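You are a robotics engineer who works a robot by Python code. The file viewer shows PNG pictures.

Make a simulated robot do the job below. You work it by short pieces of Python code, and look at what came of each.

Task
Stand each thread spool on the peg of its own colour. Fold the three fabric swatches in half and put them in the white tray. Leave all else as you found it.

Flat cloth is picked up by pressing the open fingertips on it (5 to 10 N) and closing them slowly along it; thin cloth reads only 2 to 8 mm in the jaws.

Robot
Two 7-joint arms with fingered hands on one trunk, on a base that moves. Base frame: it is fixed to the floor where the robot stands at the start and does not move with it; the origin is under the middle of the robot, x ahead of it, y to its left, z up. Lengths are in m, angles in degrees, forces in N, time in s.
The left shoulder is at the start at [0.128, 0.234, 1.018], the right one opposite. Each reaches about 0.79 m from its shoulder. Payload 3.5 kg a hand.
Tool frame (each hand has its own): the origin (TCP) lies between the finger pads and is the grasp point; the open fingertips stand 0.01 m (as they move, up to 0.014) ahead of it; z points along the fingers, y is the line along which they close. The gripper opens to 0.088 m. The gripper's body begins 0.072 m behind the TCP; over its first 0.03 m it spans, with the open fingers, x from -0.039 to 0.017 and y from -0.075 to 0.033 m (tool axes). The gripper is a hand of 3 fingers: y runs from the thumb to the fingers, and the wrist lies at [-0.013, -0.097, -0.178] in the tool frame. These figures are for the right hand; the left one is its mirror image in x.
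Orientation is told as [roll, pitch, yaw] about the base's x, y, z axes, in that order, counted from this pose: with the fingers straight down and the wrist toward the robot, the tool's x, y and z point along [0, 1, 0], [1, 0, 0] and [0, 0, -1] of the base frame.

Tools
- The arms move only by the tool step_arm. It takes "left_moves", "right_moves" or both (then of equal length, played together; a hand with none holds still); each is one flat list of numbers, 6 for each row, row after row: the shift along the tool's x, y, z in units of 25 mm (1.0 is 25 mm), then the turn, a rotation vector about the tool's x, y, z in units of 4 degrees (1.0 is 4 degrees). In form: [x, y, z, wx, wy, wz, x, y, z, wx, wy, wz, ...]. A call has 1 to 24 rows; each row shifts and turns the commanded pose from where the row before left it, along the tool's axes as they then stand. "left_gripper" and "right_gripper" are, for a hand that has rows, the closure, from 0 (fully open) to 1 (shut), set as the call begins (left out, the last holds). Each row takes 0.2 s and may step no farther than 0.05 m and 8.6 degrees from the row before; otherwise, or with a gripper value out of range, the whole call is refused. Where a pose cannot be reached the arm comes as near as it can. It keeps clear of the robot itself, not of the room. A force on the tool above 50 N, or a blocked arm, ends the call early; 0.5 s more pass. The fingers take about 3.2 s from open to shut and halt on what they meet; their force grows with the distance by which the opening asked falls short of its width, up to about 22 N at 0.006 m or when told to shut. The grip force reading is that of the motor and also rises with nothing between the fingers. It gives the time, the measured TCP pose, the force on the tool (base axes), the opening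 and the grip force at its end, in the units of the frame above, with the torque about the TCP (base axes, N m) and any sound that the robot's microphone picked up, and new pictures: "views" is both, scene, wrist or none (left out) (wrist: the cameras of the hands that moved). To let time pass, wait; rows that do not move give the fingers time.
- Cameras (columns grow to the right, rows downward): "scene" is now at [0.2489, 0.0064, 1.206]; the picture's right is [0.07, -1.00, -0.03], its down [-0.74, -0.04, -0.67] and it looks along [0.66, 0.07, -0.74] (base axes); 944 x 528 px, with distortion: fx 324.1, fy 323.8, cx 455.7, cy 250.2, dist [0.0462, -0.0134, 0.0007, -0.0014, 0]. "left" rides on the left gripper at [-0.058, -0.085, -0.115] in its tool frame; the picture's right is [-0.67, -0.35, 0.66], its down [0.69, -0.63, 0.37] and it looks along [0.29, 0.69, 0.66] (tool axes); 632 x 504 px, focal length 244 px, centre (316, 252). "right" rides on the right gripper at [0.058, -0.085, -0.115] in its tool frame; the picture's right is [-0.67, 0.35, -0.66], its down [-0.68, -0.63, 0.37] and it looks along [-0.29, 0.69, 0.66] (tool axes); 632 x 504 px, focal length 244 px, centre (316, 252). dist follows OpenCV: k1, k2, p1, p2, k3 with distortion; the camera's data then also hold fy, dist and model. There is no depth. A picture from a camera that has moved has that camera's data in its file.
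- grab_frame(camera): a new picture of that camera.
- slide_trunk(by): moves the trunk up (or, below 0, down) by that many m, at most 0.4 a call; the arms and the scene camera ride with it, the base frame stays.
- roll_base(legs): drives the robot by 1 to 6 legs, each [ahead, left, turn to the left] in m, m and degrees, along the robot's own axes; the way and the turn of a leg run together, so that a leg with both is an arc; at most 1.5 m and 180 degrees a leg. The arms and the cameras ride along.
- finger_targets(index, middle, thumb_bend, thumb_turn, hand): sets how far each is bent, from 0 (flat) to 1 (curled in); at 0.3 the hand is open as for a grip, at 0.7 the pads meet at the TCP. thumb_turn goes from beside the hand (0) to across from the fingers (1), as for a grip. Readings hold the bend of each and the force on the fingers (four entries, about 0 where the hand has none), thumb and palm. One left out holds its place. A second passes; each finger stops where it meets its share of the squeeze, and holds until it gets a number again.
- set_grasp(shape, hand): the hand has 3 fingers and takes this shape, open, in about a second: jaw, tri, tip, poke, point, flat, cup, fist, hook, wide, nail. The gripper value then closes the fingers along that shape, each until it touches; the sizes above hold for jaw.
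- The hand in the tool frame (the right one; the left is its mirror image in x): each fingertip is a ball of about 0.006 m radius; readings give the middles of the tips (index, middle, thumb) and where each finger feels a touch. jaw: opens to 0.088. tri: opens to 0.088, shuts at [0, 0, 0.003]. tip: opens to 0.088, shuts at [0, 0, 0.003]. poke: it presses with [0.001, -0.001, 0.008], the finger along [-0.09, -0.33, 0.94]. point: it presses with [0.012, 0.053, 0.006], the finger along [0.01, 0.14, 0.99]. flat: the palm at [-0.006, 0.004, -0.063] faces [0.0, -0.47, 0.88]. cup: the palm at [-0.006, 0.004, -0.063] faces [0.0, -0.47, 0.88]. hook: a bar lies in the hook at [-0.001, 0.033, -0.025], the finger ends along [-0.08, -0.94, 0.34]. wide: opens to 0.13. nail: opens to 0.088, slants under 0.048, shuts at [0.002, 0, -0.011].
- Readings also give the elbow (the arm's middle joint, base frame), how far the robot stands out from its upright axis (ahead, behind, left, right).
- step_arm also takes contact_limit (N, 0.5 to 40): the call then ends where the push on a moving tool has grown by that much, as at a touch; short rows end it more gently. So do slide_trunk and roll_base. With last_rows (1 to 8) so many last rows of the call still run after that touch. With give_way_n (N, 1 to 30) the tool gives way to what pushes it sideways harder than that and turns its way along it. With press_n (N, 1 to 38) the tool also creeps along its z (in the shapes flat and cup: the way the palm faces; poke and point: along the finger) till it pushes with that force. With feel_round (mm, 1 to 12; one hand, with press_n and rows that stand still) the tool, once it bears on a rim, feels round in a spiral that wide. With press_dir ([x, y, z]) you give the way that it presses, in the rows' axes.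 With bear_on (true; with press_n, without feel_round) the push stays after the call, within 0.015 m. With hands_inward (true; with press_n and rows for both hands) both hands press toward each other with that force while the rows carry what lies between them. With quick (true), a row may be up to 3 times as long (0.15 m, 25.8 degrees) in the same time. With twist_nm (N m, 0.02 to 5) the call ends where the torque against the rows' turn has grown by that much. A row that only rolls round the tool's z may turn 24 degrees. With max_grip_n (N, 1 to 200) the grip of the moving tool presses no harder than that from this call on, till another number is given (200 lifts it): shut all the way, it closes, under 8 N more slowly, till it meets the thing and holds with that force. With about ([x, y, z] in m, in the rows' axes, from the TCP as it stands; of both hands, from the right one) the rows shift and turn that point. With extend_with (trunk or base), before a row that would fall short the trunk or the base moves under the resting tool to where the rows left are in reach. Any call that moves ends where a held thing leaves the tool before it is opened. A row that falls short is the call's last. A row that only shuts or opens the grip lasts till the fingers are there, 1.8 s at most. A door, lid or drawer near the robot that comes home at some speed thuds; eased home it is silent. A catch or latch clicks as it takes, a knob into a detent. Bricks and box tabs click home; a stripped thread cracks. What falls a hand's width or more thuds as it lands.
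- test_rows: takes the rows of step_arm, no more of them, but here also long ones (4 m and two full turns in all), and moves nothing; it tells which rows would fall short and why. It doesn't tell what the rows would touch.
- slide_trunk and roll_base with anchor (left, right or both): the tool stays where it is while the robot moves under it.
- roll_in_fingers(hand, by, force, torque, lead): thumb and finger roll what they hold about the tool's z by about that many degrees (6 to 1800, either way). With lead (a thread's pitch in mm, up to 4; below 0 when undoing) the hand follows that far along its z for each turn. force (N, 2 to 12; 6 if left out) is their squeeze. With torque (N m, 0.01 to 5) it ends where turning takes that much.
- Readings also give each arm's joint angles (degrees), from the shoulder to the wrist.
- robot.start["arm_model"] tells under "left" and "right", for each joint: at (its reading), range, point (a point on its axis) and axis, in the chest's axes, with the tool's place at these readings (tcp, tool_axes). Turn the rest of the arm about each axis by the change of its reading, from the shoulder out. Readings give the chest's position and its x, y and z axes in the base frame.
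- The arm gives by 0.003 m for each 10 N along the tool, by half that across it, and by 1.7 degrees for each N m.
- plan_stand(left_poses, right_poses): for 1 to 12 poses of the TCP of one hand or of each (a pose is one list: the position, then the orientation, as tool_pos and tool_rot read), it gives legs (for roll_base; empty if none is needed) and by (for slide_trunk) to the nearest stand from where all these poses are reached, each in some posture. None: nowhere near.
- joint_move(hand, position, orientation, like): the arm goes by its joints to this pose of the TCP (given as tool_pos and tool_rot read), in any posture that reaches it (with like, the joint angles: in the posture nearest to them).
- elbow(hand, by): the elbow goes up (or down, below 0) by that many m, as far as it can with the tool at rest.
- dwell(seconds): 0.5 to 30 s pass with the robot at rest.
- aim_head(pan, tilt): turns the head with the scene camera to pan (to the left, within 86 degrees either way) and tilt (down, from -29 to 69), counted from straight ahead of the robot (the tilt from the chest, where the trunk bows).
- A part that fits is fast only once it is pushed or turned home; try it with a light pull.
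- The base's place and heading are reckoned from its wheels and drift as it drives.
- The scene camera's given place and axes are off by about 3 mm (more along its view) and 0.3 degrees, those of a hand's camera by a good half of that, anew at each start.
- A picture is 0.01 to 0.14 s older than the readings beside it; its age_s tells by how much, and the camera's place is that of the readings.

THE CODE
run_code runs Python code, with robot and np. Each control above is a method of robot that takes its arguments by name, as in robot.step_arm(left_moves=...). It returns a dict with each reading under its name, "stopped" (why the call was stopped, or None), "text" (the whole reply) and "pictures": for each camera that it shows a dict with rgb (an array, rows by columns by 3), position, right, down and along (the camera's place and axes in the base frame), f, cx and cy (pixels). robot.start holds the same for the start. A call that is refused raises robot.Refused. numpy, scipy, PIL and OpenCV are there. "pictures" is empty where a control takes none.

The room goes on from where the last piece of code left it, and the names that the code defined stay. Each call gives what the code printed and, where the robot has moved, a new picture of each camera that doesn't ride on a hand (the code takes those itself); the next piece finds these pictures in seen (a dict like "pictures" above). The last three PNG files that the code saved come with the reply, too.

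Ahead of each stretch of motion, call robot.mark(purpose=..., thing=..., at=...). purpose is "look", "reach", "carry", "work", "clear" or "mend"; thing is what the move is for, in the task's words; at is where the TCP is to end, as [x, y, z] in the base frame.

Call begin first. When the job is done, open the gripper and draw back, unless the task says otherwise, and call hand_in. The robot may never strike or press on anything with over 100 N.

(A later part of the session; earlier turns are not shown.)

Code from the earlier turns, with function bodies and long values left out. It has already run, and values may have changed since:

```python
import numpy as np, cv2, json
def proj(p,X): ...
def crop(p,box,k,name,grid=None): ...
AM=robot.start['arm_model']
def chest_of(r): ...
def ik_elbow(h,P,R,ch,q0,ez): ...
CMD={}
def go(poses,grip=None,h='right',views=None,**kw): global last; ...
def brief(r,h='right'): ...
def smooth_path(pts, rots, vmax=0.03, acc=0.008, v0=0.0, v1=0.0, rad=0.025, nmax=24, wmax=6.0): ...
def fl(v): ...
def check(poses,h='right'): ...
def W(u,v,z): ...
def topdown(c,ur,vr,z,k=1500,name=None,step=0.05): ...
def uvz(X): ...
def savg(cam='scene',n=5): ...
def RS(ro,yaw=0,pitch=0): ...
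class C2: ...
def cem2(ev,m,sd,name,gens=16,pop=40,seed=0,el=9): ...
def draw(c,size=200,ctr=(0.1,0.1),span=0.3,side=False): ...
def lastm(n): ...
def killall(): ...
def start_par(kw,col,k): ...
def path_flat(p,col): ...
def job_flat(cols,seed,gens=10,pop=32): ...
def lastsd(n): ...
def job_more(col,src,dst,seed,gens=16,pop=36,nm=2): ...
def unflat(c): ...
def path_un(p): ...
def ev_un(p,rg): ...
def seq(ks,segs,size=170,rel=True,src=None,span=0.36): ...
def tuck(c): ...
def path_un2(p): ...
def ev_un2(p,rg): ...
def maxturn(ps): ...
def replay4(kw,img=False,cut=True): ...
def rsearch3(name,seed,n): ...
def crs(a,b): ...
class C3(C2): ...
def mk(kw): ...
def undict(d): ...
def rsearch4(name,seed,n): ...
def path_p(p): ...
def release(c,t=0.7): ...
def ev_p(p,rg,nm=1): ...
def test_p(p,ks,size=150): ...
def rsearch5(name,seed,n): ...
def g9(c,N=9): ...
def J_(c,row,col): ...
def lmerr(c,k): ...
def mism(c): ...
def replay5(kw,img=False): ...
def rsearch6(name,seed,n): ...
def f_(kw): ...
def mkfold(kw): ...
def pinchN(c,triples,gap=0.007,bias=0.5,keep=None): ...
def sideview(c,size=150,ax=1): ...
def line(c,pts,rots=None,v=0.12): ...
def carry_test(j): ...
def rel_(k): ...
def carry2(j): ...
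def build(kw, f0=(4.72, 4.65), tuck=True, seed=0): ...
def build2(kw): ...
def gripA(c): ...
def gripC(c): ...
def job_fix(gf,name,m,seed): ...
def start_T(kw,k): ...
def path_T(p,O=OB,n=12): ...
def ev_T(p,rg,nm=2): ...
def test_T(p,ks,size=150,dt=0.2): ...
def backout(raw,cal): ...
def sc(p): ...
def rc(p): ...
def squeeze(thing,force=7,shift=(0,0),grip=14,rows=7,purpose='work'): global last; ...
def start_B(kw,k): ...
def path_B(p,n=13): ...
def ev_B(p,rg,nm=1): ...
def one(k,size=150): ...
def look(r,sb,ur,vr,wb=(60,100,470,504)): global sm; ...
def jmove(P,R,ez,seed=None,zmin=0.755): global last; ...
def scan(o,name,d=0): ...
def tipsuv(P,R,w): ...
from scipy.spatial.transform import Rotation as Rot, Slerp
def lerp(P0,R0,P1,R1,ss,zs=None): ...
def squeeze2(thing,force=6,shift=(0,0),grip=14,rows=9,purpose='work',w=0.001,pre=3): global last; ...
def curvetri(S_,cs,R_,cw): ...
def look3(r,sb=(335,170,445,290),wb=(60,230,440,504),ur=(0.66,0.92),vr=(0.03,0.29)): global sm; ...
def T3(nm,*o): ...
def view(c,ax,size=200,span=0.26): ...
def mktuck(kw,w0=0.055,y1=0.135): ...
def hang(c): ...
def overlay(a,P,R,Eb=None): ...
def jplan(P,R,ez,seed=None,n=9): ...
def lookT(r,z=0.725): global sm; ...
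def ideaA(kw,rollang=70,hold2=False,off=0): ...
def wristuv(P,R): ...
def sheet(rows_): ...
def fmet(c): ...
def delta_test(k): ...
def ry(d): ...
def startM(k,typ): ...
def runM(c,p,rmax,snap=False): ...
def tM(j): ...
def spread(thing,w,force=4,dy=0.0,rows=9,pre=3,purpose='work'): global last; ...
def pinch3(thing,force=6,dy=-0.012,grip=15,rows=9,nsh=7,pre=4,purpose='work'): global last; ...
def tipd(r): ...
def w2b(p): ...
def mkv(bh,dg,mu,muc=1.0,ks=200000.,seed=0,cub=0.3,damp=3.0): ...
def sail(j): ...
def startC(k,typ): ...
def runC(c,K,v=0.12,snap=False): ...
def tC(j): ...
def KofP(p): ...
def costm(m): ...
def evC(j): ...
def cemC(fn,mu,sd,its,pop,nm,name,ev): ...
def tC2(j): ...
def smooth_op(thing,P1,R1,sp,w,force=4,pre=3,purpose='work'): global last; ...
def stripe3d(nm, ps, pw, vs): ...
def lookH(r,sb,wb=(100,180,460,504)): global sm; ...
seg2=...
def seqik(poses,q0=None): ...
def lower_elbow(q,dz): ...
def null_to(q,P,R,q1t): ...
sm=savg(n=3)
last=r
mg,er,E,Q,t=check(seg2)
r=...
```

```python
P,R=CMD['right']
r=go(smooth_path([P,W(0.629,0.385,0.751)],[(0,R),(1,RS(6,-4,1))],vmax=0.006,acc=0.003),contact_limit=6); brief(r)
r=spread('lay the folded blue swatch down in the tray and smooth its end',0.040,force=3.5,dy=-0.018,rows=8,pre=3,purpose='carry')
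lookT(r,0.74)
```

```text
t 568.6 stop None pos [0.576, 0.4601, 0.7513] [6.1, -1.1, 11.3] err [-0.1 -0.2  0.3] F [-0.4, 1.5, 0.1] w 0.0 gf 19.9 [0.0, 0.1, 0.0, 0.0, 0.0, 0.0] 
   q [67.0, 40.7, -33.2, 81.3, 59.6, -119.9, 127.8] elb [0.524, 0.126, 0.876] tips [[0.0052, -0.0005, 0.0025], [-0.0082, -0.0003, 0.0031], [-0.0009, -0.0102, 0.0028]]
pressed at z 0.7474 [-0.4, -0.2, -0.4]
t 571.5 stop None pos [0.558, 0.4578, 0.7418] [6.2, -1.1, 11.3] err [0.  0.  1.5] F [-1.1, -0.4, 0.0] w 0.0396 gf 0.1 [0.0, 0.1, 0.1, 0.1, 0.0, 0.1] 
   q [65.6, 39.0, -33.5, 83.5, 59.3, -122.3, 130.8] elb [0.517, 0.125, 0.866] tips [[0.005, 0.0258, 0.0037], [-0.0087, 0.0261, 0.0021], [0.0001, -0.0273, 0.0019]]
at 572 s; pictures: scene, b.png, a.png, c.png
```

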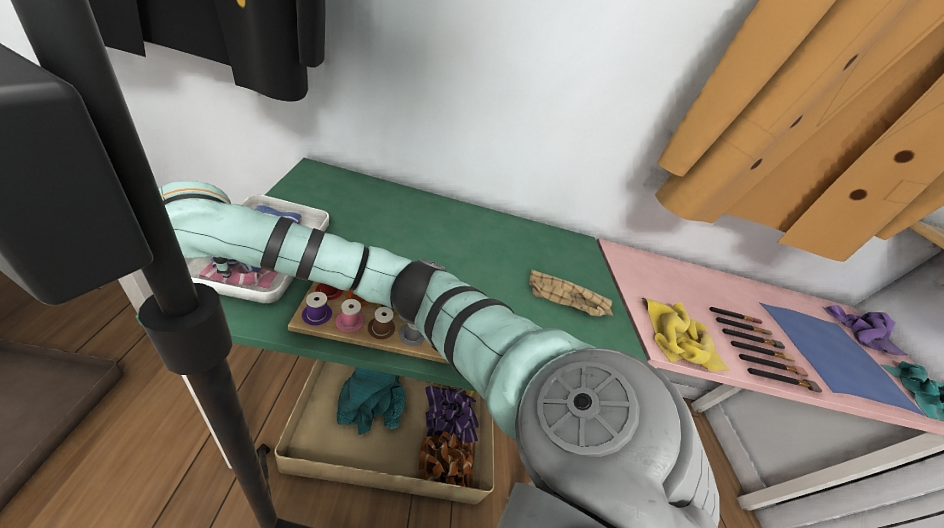

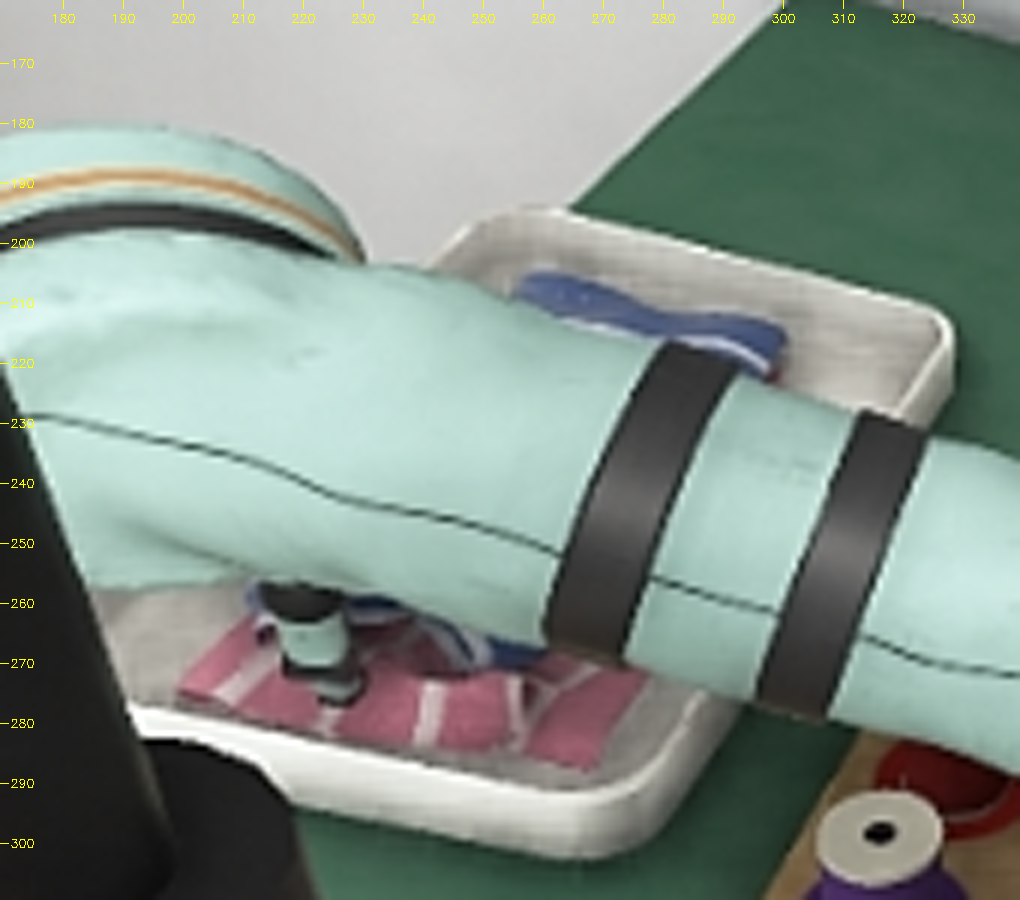

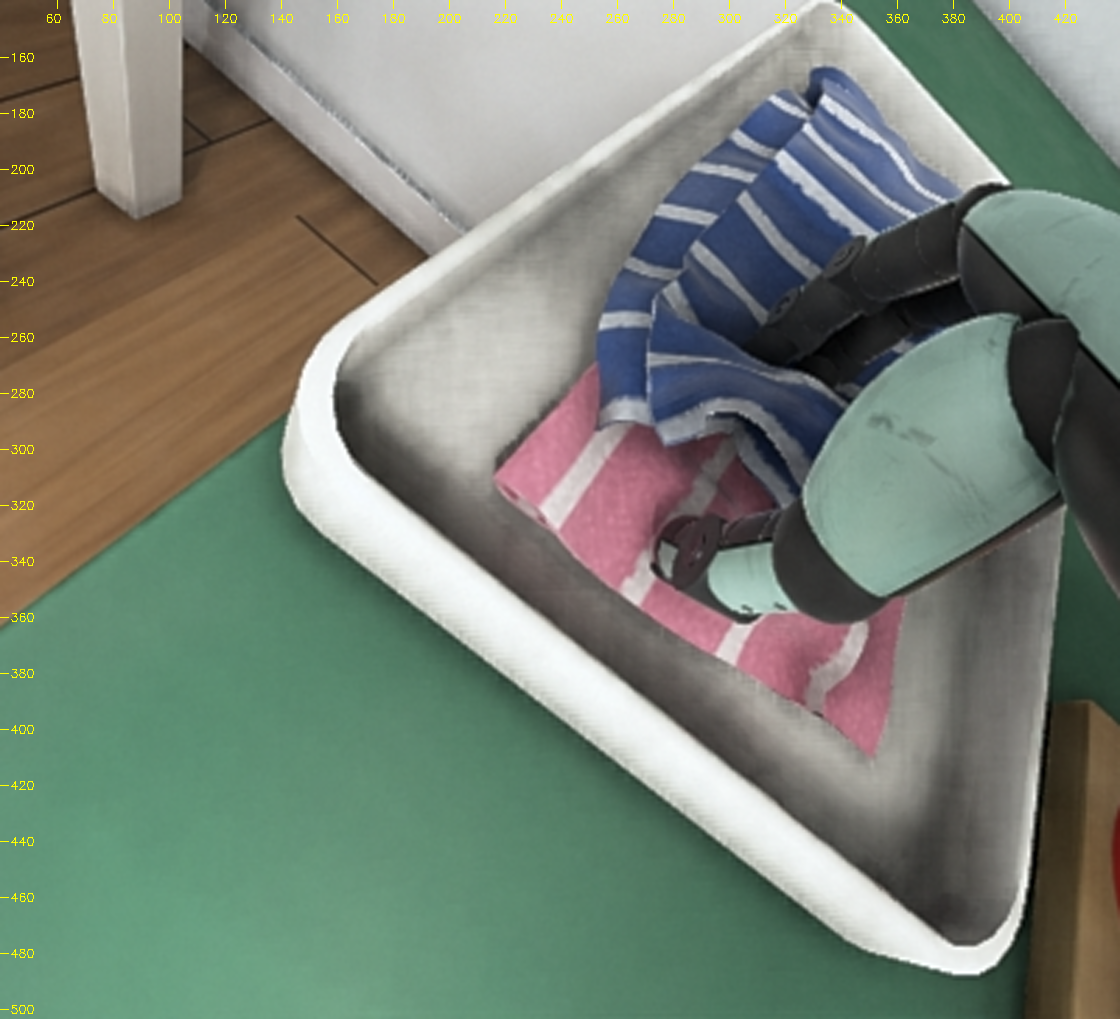

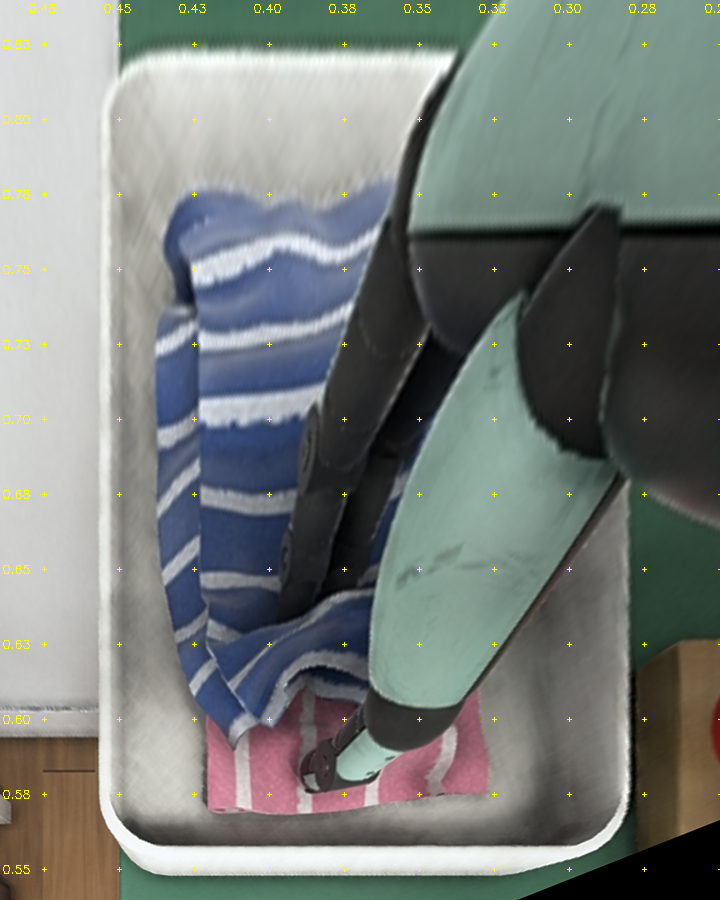

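```python
r_prev=r
P,R=CMD['right']; P=np.array(r['right_tool_pos']); CMD['right']=(P,R)
P1=W(0.625,0.378,0.795)
robot.mark(purpose='clear',thing='blue fabric swatch in the tray',at=fl(P1))
ps=smooth_path([P,W(0.613,0.384,0.77),P1],[(0,R),(1,RS(8,-4,1))],vmax=0.014,acc=0.005)
print(check(ps)[:2])
r=go(ps,views='both'); brief(r); lookT(r,0.74)
```

```text
(np.float64(35.176862905051706), np.float64(3.904269208025234e-08))
t 573.3 stop None pos [0.5736, 0.4535, 0.7948] [7.8, -1.0, 11.3] err [ 0.5  0.6 -0.2] F [-0.7, 0.2, -2.6] w 0.0396 gf 0.1 [0.0, 0.0, 0.0, 0.0, 0.0, 0.1] 
   q [67.4, 41.6, -28.0, 86.8, 65.0, -128.6, 130.6] elb [0.528, 0.124, 0.882] tips [[0.005, 0.0258, 0.0037], [-0.0087, 0.0261, 0.0021], [0.0001, -0.0273, 0.0019]]
at 573 s; pictures: scene, b.png, a.png, c.png
```

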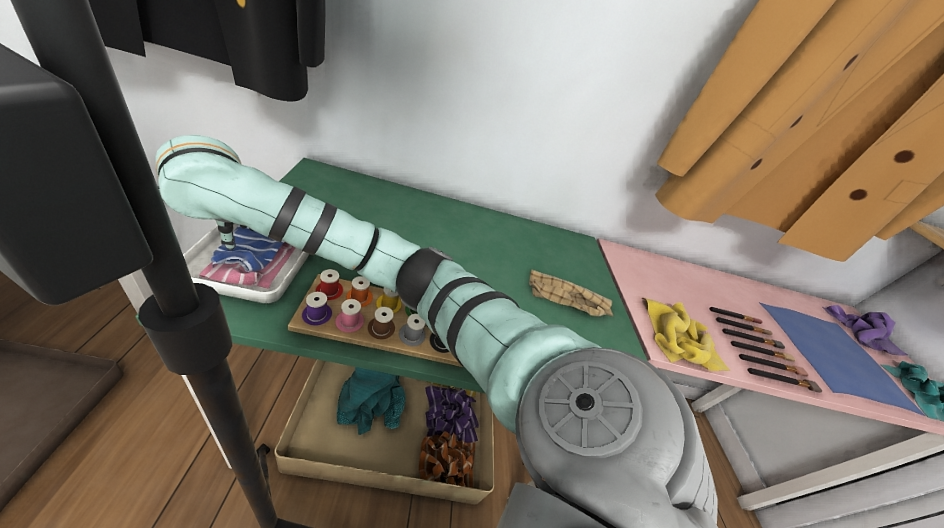

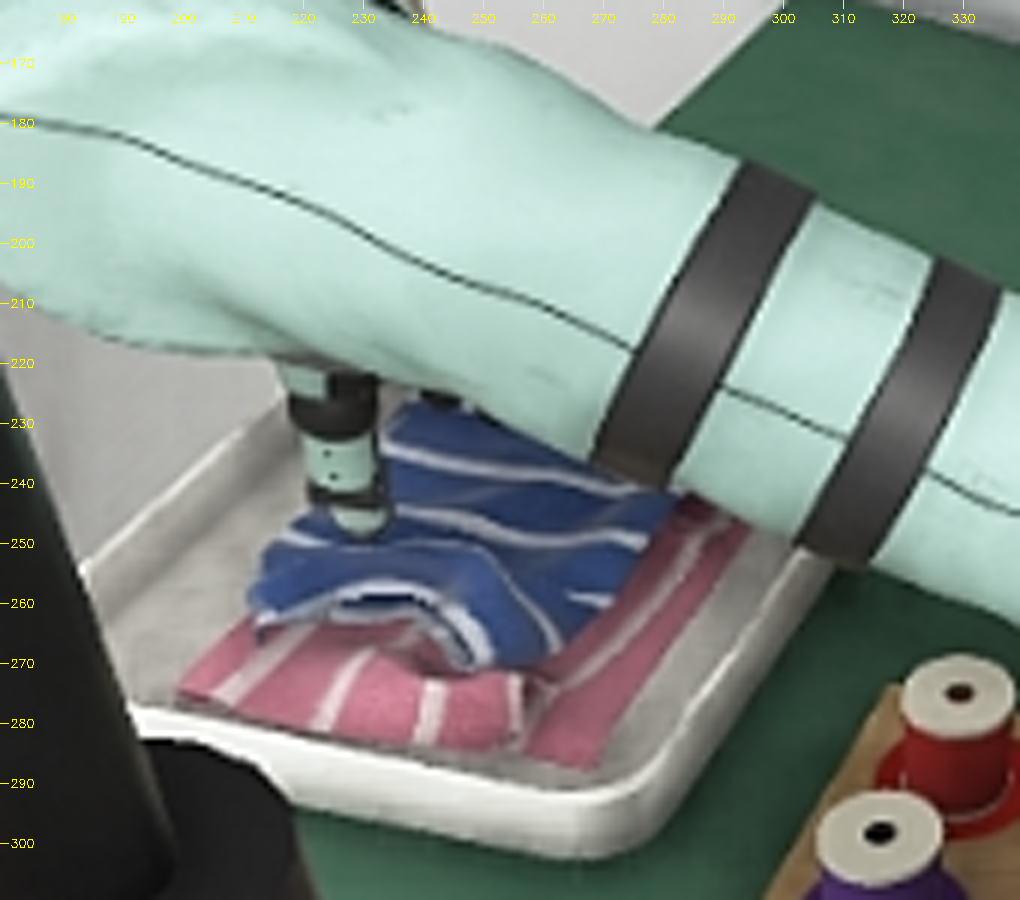

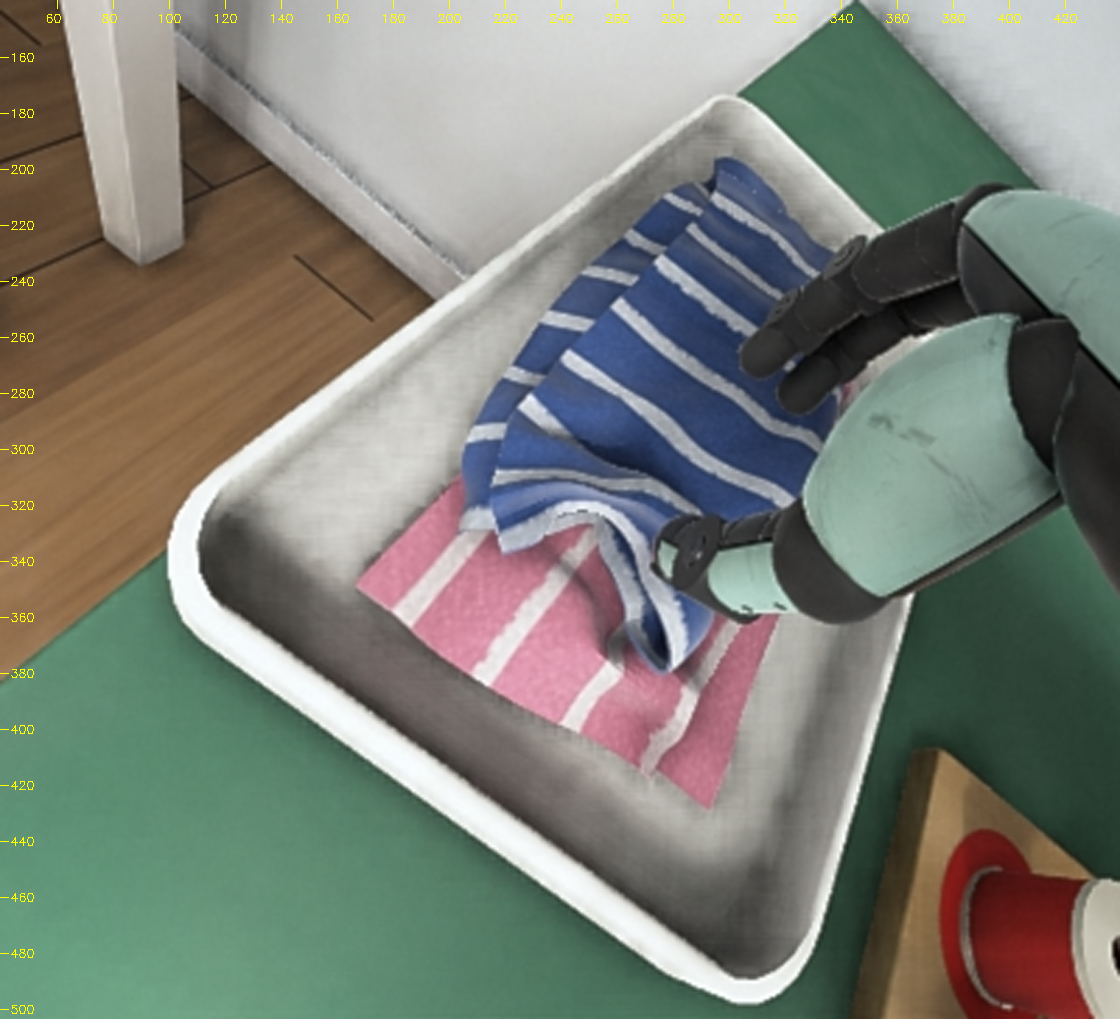

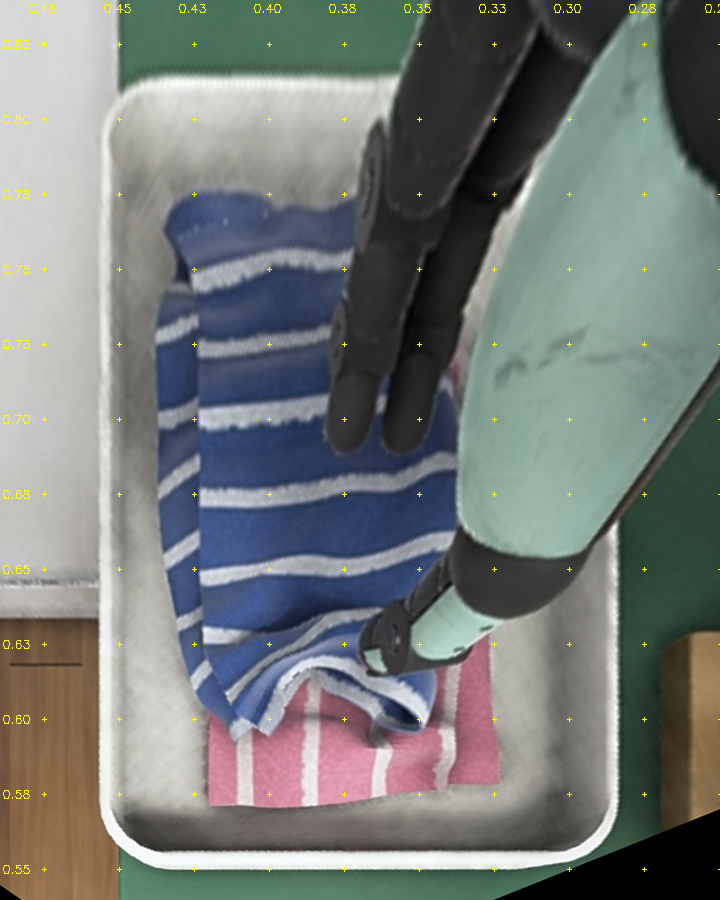

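```python
wr=rc(r['pictures']['right']); s_=sc(sm); wp=rc(r_prev['pictures']['right'])
T3('arch top',(s_,(235,257)),(wr,(250,320)))
T3('fold near',(s_,(249,270.5)),(wr,(278,379)))
T3('corner top',(s_,(212.5,266)),(wr,(219,337)),(wp,(277,298.5)))
T3('corner bottom',(wr,(204,329)),(wp,(254,291)))
T3('pink near left',(s_,(199,275)),(wr,(167.5,349)),(wp,(217,312)))
T3('pink near right',(s_,(268.5,287.5)),(wr,(293.5,428)),(wp,(352,410)))
T3('blue far left',(wr,(297,196)),(wp,(332,164)))
T3('stripe2 ridge',(s_,(245,250.5)),(wr,(272,313)))
crop(r['pictures']['right'],(170,260,330,420),7,'a.png',10)
crop(sm,(500,250,640,340),9,'b.png',10)
topdown(s_,(0.62,0.92),(-0.45,-0.12),0.722,3000,'c.png',step=0.025);
```

```text
arch top [0.6185 0.3905 0.7395] [0.4 1. ]
fold near [0.5945 0.352  0.7444] [1.  2.4]
corner top [0.589  0.4024 0.7486] [4.  5.3 5.6]
corner bottom [0.5948 0.4117 0.7345] [0.2 0.2]
pink near left [0.5732 0.4199 0.7311] [0.8 1.1 1.6]
pink near right [0.5823 0.3163 0.7258] [0.7 1.1 0.8]
blue far left [0.7756 0.435  0.7335] [0.1 0.1]
stripe2 ridge [0.6317 0.3807 0.746 ] [0.8 1.9]
at 573 s; pictures: a.png, b.png, c.png
```

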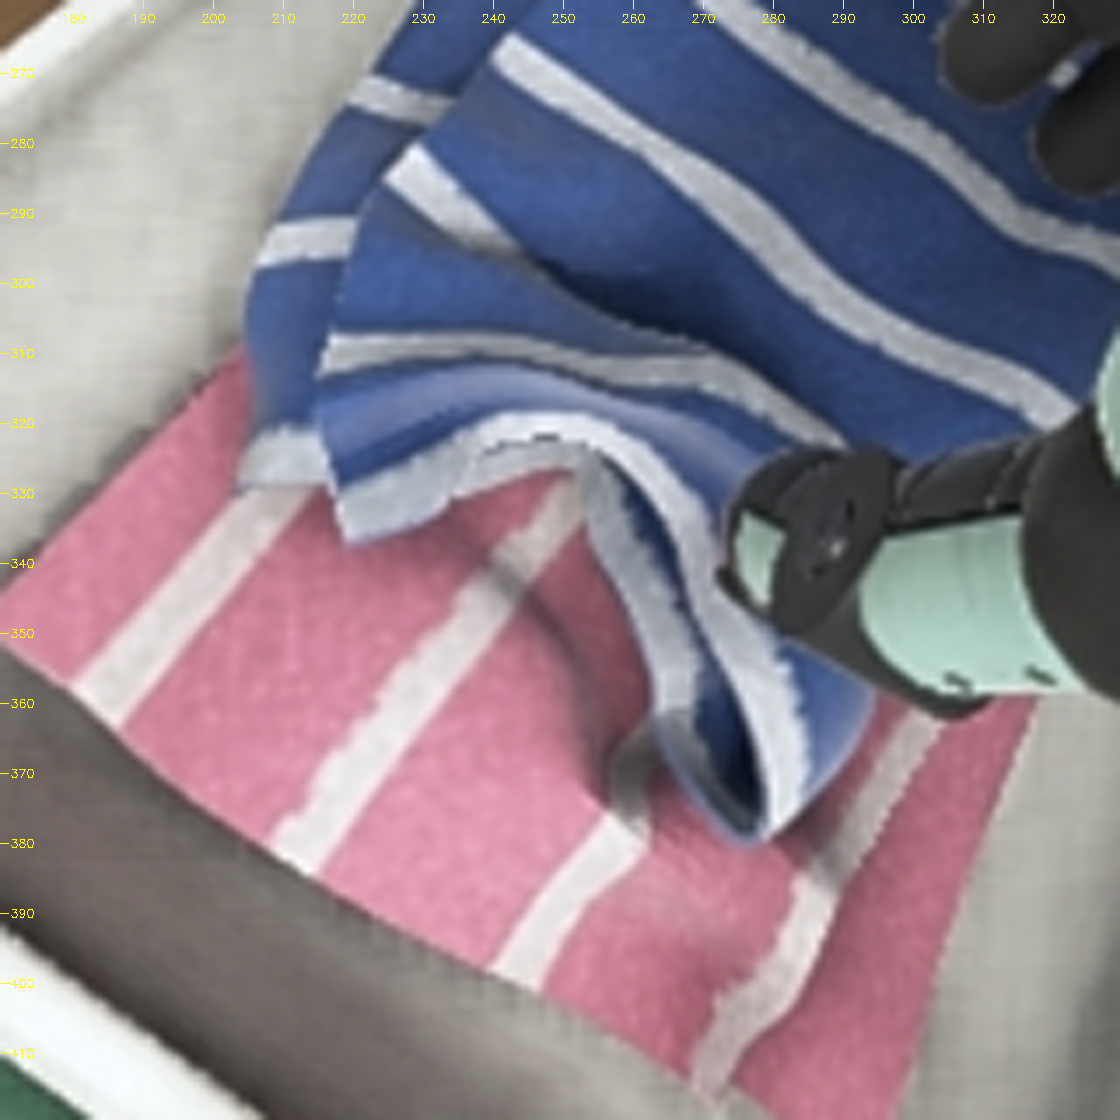

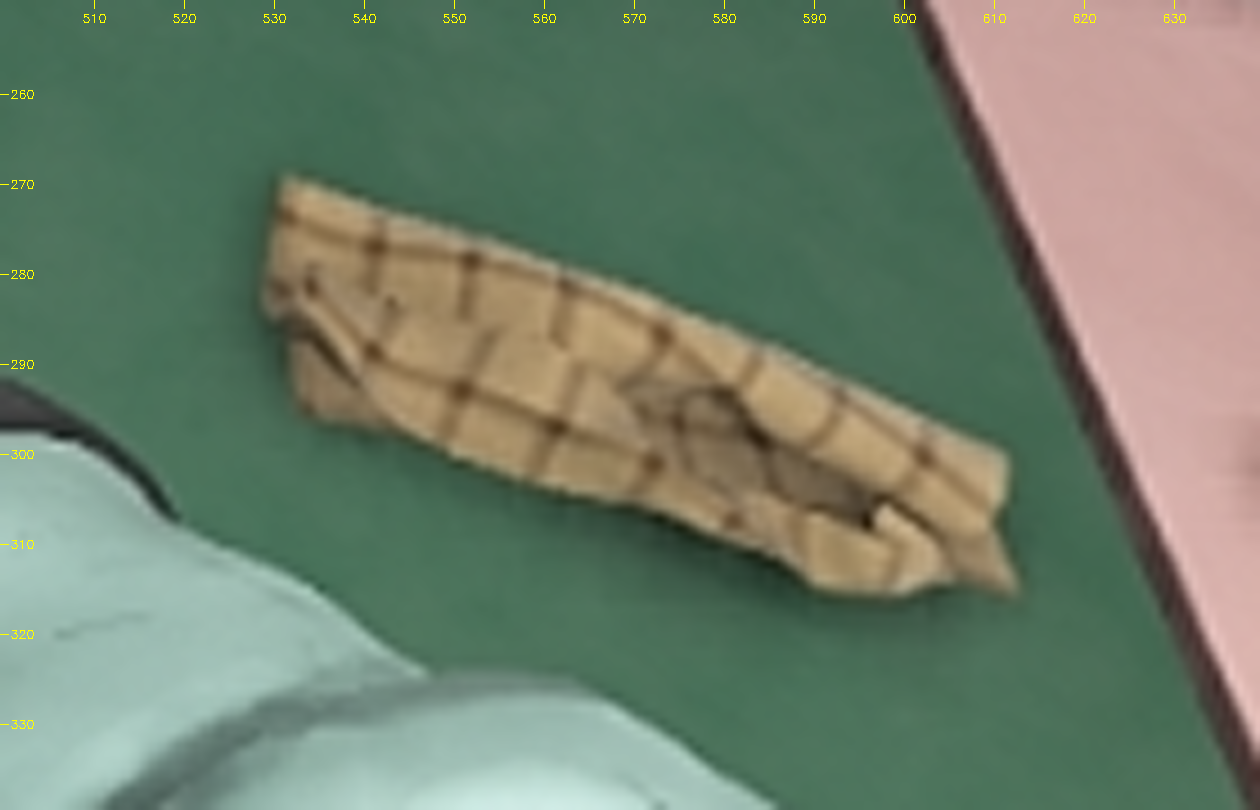

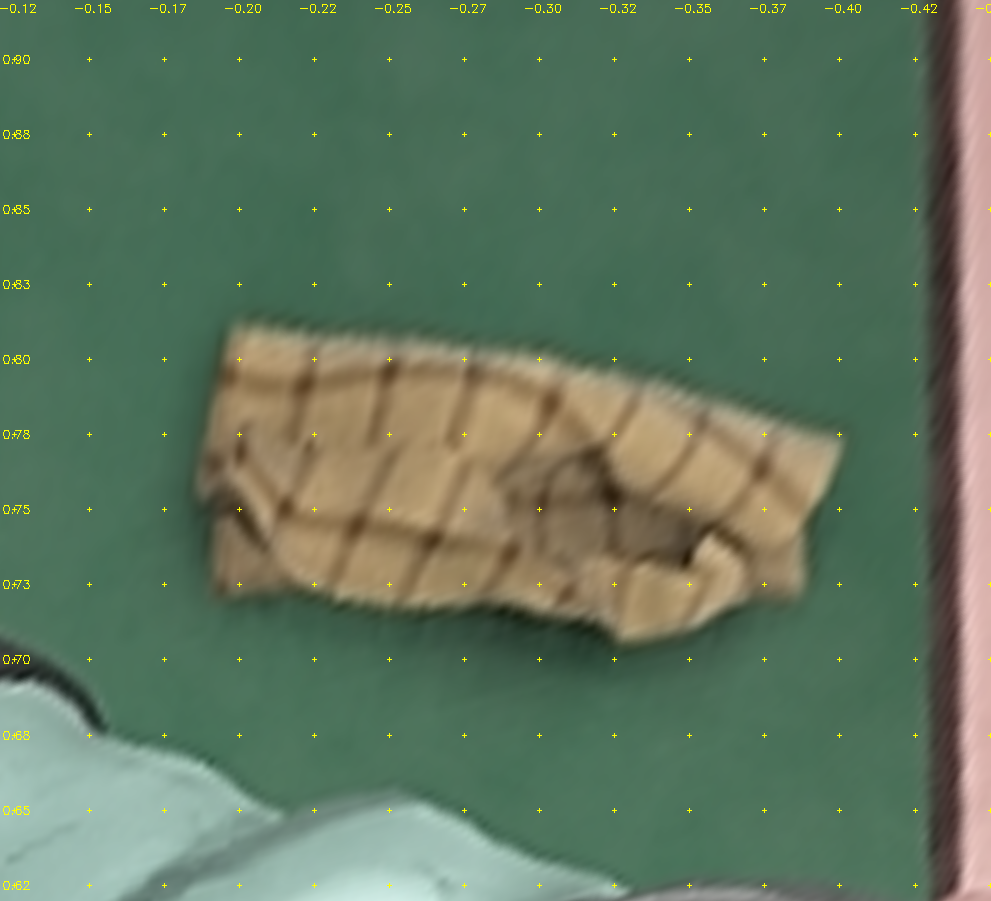

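```python
s_chk=savg(n=8); S_=sc(s_chk)
import inspect
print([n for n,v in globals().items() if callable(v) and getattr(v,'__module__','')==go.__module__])
def onz(c,p,z):
    from scipy.optimize import least_squares
    f=lambda x: proj(c,W(x[0],x[1],z))-np.array(p,float)
    return least_squares(lambda x: np.ravel(f(x)),[0.7,0]).x.round(3)
try:
    for p in [(598,238),(304,158),(648,362),(500,398),(450,198)]: print(p,onz(S_,p,0.718))
except Exception as e: print('ERR',e)
P,R=CMD['right']
for Rg in [RS(0,0,0),RS(0,5,10),RS(-10,5,10)]:
  Pg=W(0.745,-0.255,0.80)
  ps=smooth_path([P,W(0.70,0.28,0.85),W(0.76,-0.10,0.85),Pg],[(0,R),(0.5,RS(8,0,6)),(1,Rg)],vmax=0.042,acc=0.008,rad=0.08)
  Q,E,mg,er=seqik(ps); print(len(ps),mg,er)
  for p,q,e in list(zip(ps,Q,E))[::3]+[(ps[-1],Q[-1],E[-1])]: print(uvz(p[0]).round(3),np.round(q),np.round(e,3))
```

```text
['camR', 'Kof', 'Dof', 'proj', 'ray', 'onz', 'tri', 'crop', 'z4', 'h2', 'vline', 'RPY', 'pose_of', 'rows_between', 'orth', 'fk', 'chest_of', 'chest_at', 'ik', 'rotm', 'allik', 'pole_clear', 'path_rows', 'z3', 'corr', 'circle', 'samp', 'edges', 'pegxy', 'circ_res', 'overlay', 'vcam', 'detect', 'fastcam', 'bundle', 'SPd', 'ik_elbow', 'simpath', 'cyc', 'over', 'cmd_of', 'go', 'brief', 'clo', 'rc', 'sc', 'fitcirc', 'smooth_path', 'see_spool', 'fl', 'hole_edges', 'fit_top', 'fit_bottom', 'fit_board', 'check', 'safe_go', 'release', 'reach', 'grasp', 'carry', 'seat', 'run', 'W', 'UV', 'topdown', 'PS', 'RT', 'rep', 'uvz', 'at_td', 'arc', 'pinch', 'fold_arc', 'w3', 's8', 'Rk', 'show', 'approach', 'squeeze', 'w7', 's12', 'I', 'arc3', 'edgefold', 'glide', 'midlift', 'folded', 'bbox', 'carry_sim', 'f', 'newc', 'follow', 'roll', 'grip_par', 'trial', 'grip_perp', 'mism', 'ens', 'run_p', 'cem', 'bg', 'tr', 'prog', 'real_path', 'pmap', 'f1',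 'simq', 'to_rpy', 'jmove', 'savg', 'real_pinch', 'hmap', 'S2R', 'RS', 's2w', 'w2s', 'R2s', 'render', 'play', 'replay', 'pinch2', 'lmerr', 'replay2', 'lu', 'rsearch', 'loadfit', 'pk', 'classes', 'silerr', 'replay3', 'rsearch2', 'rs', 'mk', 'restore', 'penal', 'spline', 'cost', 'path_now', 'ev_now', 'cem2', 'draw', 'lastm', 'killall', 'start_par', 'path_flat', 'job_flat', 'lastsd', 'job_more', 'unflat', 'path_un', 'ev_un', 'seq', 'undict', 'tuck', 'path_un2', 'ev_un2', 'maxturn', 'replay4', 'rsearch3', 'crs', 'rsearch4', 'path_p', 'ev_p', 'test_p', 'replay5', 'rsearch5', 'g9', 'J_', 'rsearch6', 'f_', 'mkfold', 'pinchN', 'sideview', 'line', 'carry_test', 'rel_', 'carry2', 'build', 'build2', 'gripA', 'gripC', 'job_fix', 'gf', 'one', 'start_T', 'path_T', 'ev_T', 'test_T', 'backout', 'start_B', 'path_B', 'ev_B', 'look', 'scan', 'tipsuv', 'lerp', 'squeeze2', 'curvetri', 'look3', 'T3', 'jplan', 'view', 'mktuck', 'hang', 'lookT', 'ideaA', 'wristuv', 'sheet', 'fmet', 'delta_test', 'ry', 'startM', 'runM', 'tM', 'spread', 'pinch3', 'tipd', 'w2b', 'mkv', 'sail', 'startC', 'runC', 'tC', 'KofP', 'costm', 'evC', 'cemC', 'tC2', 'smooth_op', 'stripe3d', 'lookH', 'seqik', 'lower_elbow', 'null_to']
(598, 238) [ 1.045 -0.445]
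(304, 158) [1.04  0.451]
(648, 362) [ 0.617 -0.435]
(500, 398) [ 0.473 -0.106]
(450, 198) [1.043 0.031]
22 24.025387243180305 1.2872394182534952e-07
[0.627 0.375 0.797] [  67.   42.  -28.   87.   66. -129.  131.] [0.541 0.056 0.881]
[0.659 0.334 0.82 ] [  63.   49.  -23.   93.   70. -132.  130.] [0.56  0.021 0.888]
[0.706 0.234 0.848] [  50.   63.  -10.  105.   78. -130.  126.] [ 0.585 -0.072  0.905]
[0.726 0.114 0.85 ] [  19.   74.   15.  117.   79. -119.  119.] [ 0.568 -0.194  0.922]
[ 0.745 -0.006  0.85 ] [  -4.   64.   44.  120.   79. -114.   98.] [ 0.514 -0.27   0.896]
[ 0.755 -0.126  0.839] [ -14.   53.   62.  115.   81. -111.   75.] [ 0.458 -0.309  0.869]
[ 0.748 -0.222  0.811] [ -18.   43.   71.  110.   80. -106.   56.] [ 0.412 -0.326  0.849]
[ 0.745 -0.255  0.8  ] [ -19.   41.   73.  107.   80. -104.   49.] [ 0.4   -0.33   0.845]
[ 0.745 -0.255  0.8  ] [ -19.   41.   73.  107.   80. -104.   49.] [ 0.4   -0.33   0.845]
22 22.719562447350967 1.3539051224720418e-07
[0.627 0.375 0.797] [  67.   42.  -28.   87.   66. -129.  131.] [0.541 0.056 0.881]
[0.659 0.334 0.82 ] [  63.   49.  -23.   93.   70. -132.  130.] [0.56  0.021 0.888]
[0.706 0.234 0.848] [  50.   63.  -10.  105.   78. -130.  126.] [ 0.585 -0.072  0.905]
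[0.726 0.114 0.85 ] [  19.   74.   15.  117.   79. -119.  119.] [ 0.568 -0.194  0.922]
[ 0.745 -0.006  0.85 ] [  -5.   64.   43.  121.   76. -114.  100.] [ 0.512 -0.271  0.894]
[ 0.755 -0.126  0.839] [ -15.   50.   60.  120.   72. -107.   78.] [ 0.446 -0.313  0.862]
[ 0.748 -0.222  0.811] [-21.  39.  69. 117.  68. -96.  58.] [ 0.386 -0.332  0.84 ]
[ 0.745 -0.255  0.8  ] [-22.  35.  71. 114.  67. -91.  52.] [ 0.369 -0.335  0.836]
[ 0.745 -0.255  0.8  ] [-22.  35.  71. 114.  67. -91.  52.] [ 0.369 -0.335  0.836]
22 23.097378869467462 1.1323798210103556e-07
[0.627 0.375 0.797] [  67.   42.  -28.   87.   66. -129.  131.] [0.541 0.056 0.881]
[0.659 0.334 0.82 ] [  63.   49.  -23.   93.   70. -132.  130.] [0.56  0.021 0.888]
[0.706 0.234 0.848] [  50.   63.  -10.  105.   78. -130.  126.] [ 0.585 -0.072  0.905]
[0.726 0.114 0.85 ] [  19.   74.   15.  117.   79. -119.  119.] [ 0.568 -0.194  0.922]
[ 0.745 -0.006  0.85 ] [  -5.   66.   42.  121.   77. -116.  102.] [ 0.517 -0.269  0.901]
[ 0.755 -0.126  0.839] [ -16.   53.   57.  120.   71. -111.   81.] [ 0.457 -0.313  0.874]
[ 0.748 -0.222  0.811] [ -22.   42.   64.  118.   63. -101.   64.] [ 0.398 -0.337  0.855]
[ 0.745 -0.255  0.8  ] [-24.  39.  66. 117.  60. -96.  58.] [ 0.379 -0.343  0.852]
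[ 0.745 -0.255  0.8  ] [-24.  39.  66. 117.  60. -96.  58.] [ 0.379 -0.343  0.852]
at 573 s; pictures: none, as the robot has not moved
```

```python
Pg=W(0.745,-0.255,0.81); Rg=RS(0,5,5)
q=jplan(Pg,Rg,0.93,seed=[-22,35,71,114,67,-91,52],n=11)
```

```text
err 0.0 q [-40.  47.  65. 111.  74. -80.  61.]
[0.623 0.376 0.798 0.54  0.059 0.881] [ 1. -8. -4.]
[0.634 0.333 0.748 0.538 0.017 0.846] [-8. -8. -3.]
[ 0.648  0.282  0.707  0.532 -0.03   0.819] [-15.  -9.  -2.]
[ 0.663  0.224  0.675  0.521 -0.08   0.8  ] [-19. -11.   0.]
[ 0.681  0.159  0.655  0.506 -0.132  0.79 ] [-21. -12.   3.]
[ 0.698  0.087  0.646  0.488 -0.184  0.79 ] [-21. -14.   5.]
[ 0.714  0.011  0.65   0.467 -0.234  0.8  ] [-18. -14.   7.]
[ 0.727 -0.066  0.668  0.444 -0.28   0.82 ] [-14. -13.   8.]
[ 0.737 -0.139  0.702  0.421 -0.321  0.849] [ -8. -10.   9.]
[ 0.743 -0.204  0.75   0.398 -0.354  0.886] [-2. -6.  8.]
[ 0.745 -0.255  0.81   0.377 -0.38   0.93 ] [5. 0. 5.]
at 573 s; pictures: none, as the robot has not moved
```

```python
print(np.array(AM['right']['range']).T)
ch=chest_of(last)
def seqshow(keys,q0,n=6):
    ps=[]
    for (a,Ra),(b,Rb) in zip(keys[:-1],keys[1:]):
        from scipy.spatial.transform import Slerp
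        sl=Slerp([0,1],Rot.from_matrix([Ra,Rb]))
        ps+=[(a+(b-a)*t,sl(t).as_matrix()) for t in np.arange(1,n+1)/n]
    Q,E,mg,er=seqik(ps,q0); print('mg',round(mg,1),'er',round(er,4))
    for i in range(n-1,len(ps),n): print(uvz(ps[i][0]).round(3),np.round(Q[i]),np.round(E[i],3))
    return Q
keys=[(W(0.745,-0.255,0.81),RS(0,5,5)),(W(0.755,-0.27,0.735),RS(0,5,3)),(W(0.84,-0.28,0.81),RS(0,5,15)),(W(0.92,-0.285,0.745),RS(0,3,12)),(W(0.83,-0.29,0.78),RS(0,2,7)),(W(0.83,-0.29,0.73),RS(0,2,7)),(W(0.82,-0.29,0.805),RS(0,2,10)),(W(0.65,-0.29,0.755),RS(0,2,28)),(W(0.65,-0.22,0.755),RS(0,2,15)),(W(0.68,-0.27,0.80),RS(0,-45,0)),(W(0.70,-0.29,0.73),RS(0,-88,0)),(W(0.72,-0.2,0.93),RS(0,-60,0)),(W(0.8,0.1,0.935),RS(24,-4,8)),(W(0.82,0.383,0.935),RS(24,-4,10))]
for ez in [0.85,0.90,0.94]:
    q,e=ik_elbow('right',keys[0][0],keys[0][1],ch,np.array([-22,35,71,114,67,-91,52.]),ez); print(ez,q.round(0),e); seqshow(keys,q)
```

```text
[[ -66.  -23. -147.    2. -164. -164. -172.]
 [ 170.  147.  147.  144.  164.  164.  172.]]
0.85 [-22.  40.  71. 111.  73. -98.  55.] 1.4282818893151315e-16
mg 1.0 er 0.1218
[ 0.755 -0.27   0.735] [-18.  35.  67. 103.  65. -88.  44.] [ 0.377 -0.32   0.82 ]
[ 0.84 -0.28  0.81] [-13.  46.  71.  92.  60. -79.  37.] [ 0.435 -0.309  0.845]
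[ 0.92  -0.285  0.745] [ -0.  57.  62.  58.  58. -61.  18.] [ 0.502 -0.264  0.867]
[ 0.83 -0.29  0.78] [-14.  48.  70.  86.  68. -82.  33.] [ 0.438 -0.314  0.854]
[ 0.83 -0.29  0.73] [-12.  44.  67.  83.  63. -75.  28.] [ 0.43  -0.302  0.832]
[ 0.82  -0.29   0.805] [-17.  46.  73.  92.  68. -83.  35.] [ 0.427 -0.322  0.856]
[ 0.65  -0.29   0.755] [-22.   0.  76. 128.  58. -57.  16.] [ 0.209 -0.274  0.774]
[ 0.65  -0.22   0.755] [-18.   9.  70. 136.  56. -86.  41.] [ 0.261 -0.281  0.767]
[ 0.68 -0.27  0.8 ] [-37.  38.  75. 102. 117. -92.  -5.] [ 0.344 -0.378  0.901]
[ 0.7  -0.29  0.73] [ -26.   51.   66.   68.  138. -118.  -48.] [ 0.423 -0.346  0.894]
[ 0.72 -0.2   0.93] [-46.  62.  84.  92. 137. -99.  -3.] [ 0.427 -0.371  1.001]
[0.8   0.1   0.935] [-47.  99.  65. 100.  82. -59.  99.] [ 0.544 -0.244  1.083]
[0.82  0.383 0.935] [-63. 146.  69.  44.  96. -51.  97.] [ 0.559 -0.008  1.098]
0.9 [-34.  44.  67. 111.  74. -86.  59.] 5.0636729926461605e-15
mg 1.0 er 0.1175
[ 0.755 -0.27   0.735] [-28.  40.  61. 103.  66. -78.  50.] [ 0.373 -0.353  0.865]
[ 0.84 -0.28  0.81] [-23.  50.  66.  92.  62. -71.  44.] [ 0.426 -0.338  0.883]
[ 0.92  -0.285  0.745] [ -7.  61.  54.  58.  64. -55.  22.] [ 0.499 -0.283  0.888]
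[ 0.83 -0.29  0.78] [-25.  52.  64.  85.  72. -72.  37.] [ 0.43  -0.342  0.893]
[ 0.83 -0.29  0.73] [-21.  48.  59.  83.  66. -66.  33.] [ 0.425 -0.331  0.869]
[ 0.82  -0.29   0.805] [-28.  50.  67.  91.  71. -73.  39.] [ 0.417 -0.35   0.897]
[ 0.65  -0.29   0.755] [-33.   4.  66. 128.  50. -48.  26.] [ 0.197 -0.314  0.815]
[ 0.65  -0.22   0.755] [-28.  14.  63. 136.  53. -78.  49.] [ 0.254 -0.323  0.808]
[ 0.68 -0.27  0.8 ] [-48.  42.  70. 102. 119. -78. -11.] [ 0.336 -0.395  0.949]
[ 0.7  -0.29  0.73] [ -32.   54.   60.   68.  142. -109.  -54.] [ 0.422 -0.357  0.92 ]
[ 0.72 -0.2   0.93] [-56.  62.  84.  92. 141. -90. -10.] [ 0.416 -0.376  1.035]
[0.8   0.1   0.935] [-65. 100.  79. 100.  81. -55.  99.] [ 0.54  -0.242  1.1  ]
[0.82  0.383 0.935] [-65. 146.  77.  43.  92. -54.  97.] [ 0.559 -0.007  1.097]
0.94 [-42.  48.  65. 111.  74. -77.  62.] 4.1459603833263997e-16
mg 1.0 er 0.1175
[ 0.755 -0.27   0.735] [-36.  45.  56. 103.  67. -70.  54.] [ 0.375 -0.371  0.903]
[ 0.84 -0.28  0.81] [-31.  53.  62.  91.  63. -64.  48.] [ 0.423 -0.355  0.916]
[ 0.92  -0.285  0.745] [-13.  64.  48.  58.  68. -50.  26.] [ 0.498 -0.295  0.909]
[ 0.83 -0.29  0.78] [-33.  56.  60.  85.  74. -64.  40.] [ 0.428 -0.356  0.928]
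[ 0.83 -0.29  0.73] [-28.  52.  54.  82.  68. -58.  38.] [ 0.426 -0.348  0.901]
[ 0.82  -0.29   0.805] [-36.  53.  63.  91.  73. -64.  43.] [ 0.413 -0.366  0.933]
[ 0.65  -0.29   0.755] [-40.   8.  60. 128.  43. -42.  36.] [ 0.195 -0.338  0.846]
[ 0.65  -0.22   0.755] [-36.  18.  58. 135.  50. -73.  56.] [ 0.254 -0.35   0.842]
[ 0.68 -0.27  0.8 ] [-56.  45.  66. 101. 123. -67. -17.] [ 0.335 -0.401  0.99 ]
[ 0.7  -0.29  0.73] [ -37.   56.   56.   68.  146. -103.  -59.] [ 0.422 -0.363  0.94 ]
[ 0.72 -0.2   0.93] [-64.  63.  83.  92. 144. -83. -16.] [ 0.41  -0.376  1.062]
[0.8   0.1   0.935] [-65. 100.  79. 100.  81. -55.  99.] [ 0.54  -0.242  1.1  ]
[0.82  0.383 0.935] [-65. 146.  77.  43.  92. -54.  97.] [ 0.559 -0.007  1.097]
at 573 s; pictures: none, as the robot has not moved
```

```python
P,R=CMD['right']
Pg=W(0.752,-0.258,0.80); Rg=RS(0,5,4)
ps=smooth_path([P,W(0.70,0.28,0.85),W(0.765,-0.10,0.85),Pg],[(0,R),(0.5,RS(6,0,5)),(1,Rg)],vmax=0.042,acc=0.008,rad=0.08)
mg,er,E,Q,t=check(ps); print(mg,er,t,Q[-1].round(0),E[:,2].round(3))
robot.mark(purpose='reach',thing='checked fabric swatch',at=fl(Pg))
r=go(ps,views='both'); brief(r)
r_c1=r
look3(r,sb=(490,240,650,340),wb=(100,200,460,504),ur=(0.66,0.86),vr=(-0.42,-0.14))
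```

```text
25.224174177519757 1.5444152971616888e-07 every row is in reach [ -18.   39.   73.  109.   73. -101.   52.] [0.881 0.883 0.885 0.889 0.894 0.9   0.906 0.912 0.919 0.923 0.917 0.907 0.896 0.885 0.875 0.864 0.855 0.847 0.842 0.84  0.838 0.838]
t 578.8 stop None pos [0.7784, -0.1619, 0.7997] [0.0, -4.0, 2.3] err [ 0.1  0.4 -0.3] F [-1.1, -0.1, -0.2] w 0.0396 gf 0.0 [0.0, 0.1, 0.0, 0.0, 0.0, 0.0] 
   q [-18.6, 39.5, 72.1, 109.0, 72.6, -99.8, 52.3] elb [0.432, -0.276, 0.838] tips [[0.005, 0.0258, 0.0037], [-0.0087, 0.0261, 0.0021], [0.0001, -0.0273, 0.0019]]
at 579 s; pictures: scene, b.png, a.png, c.png
```

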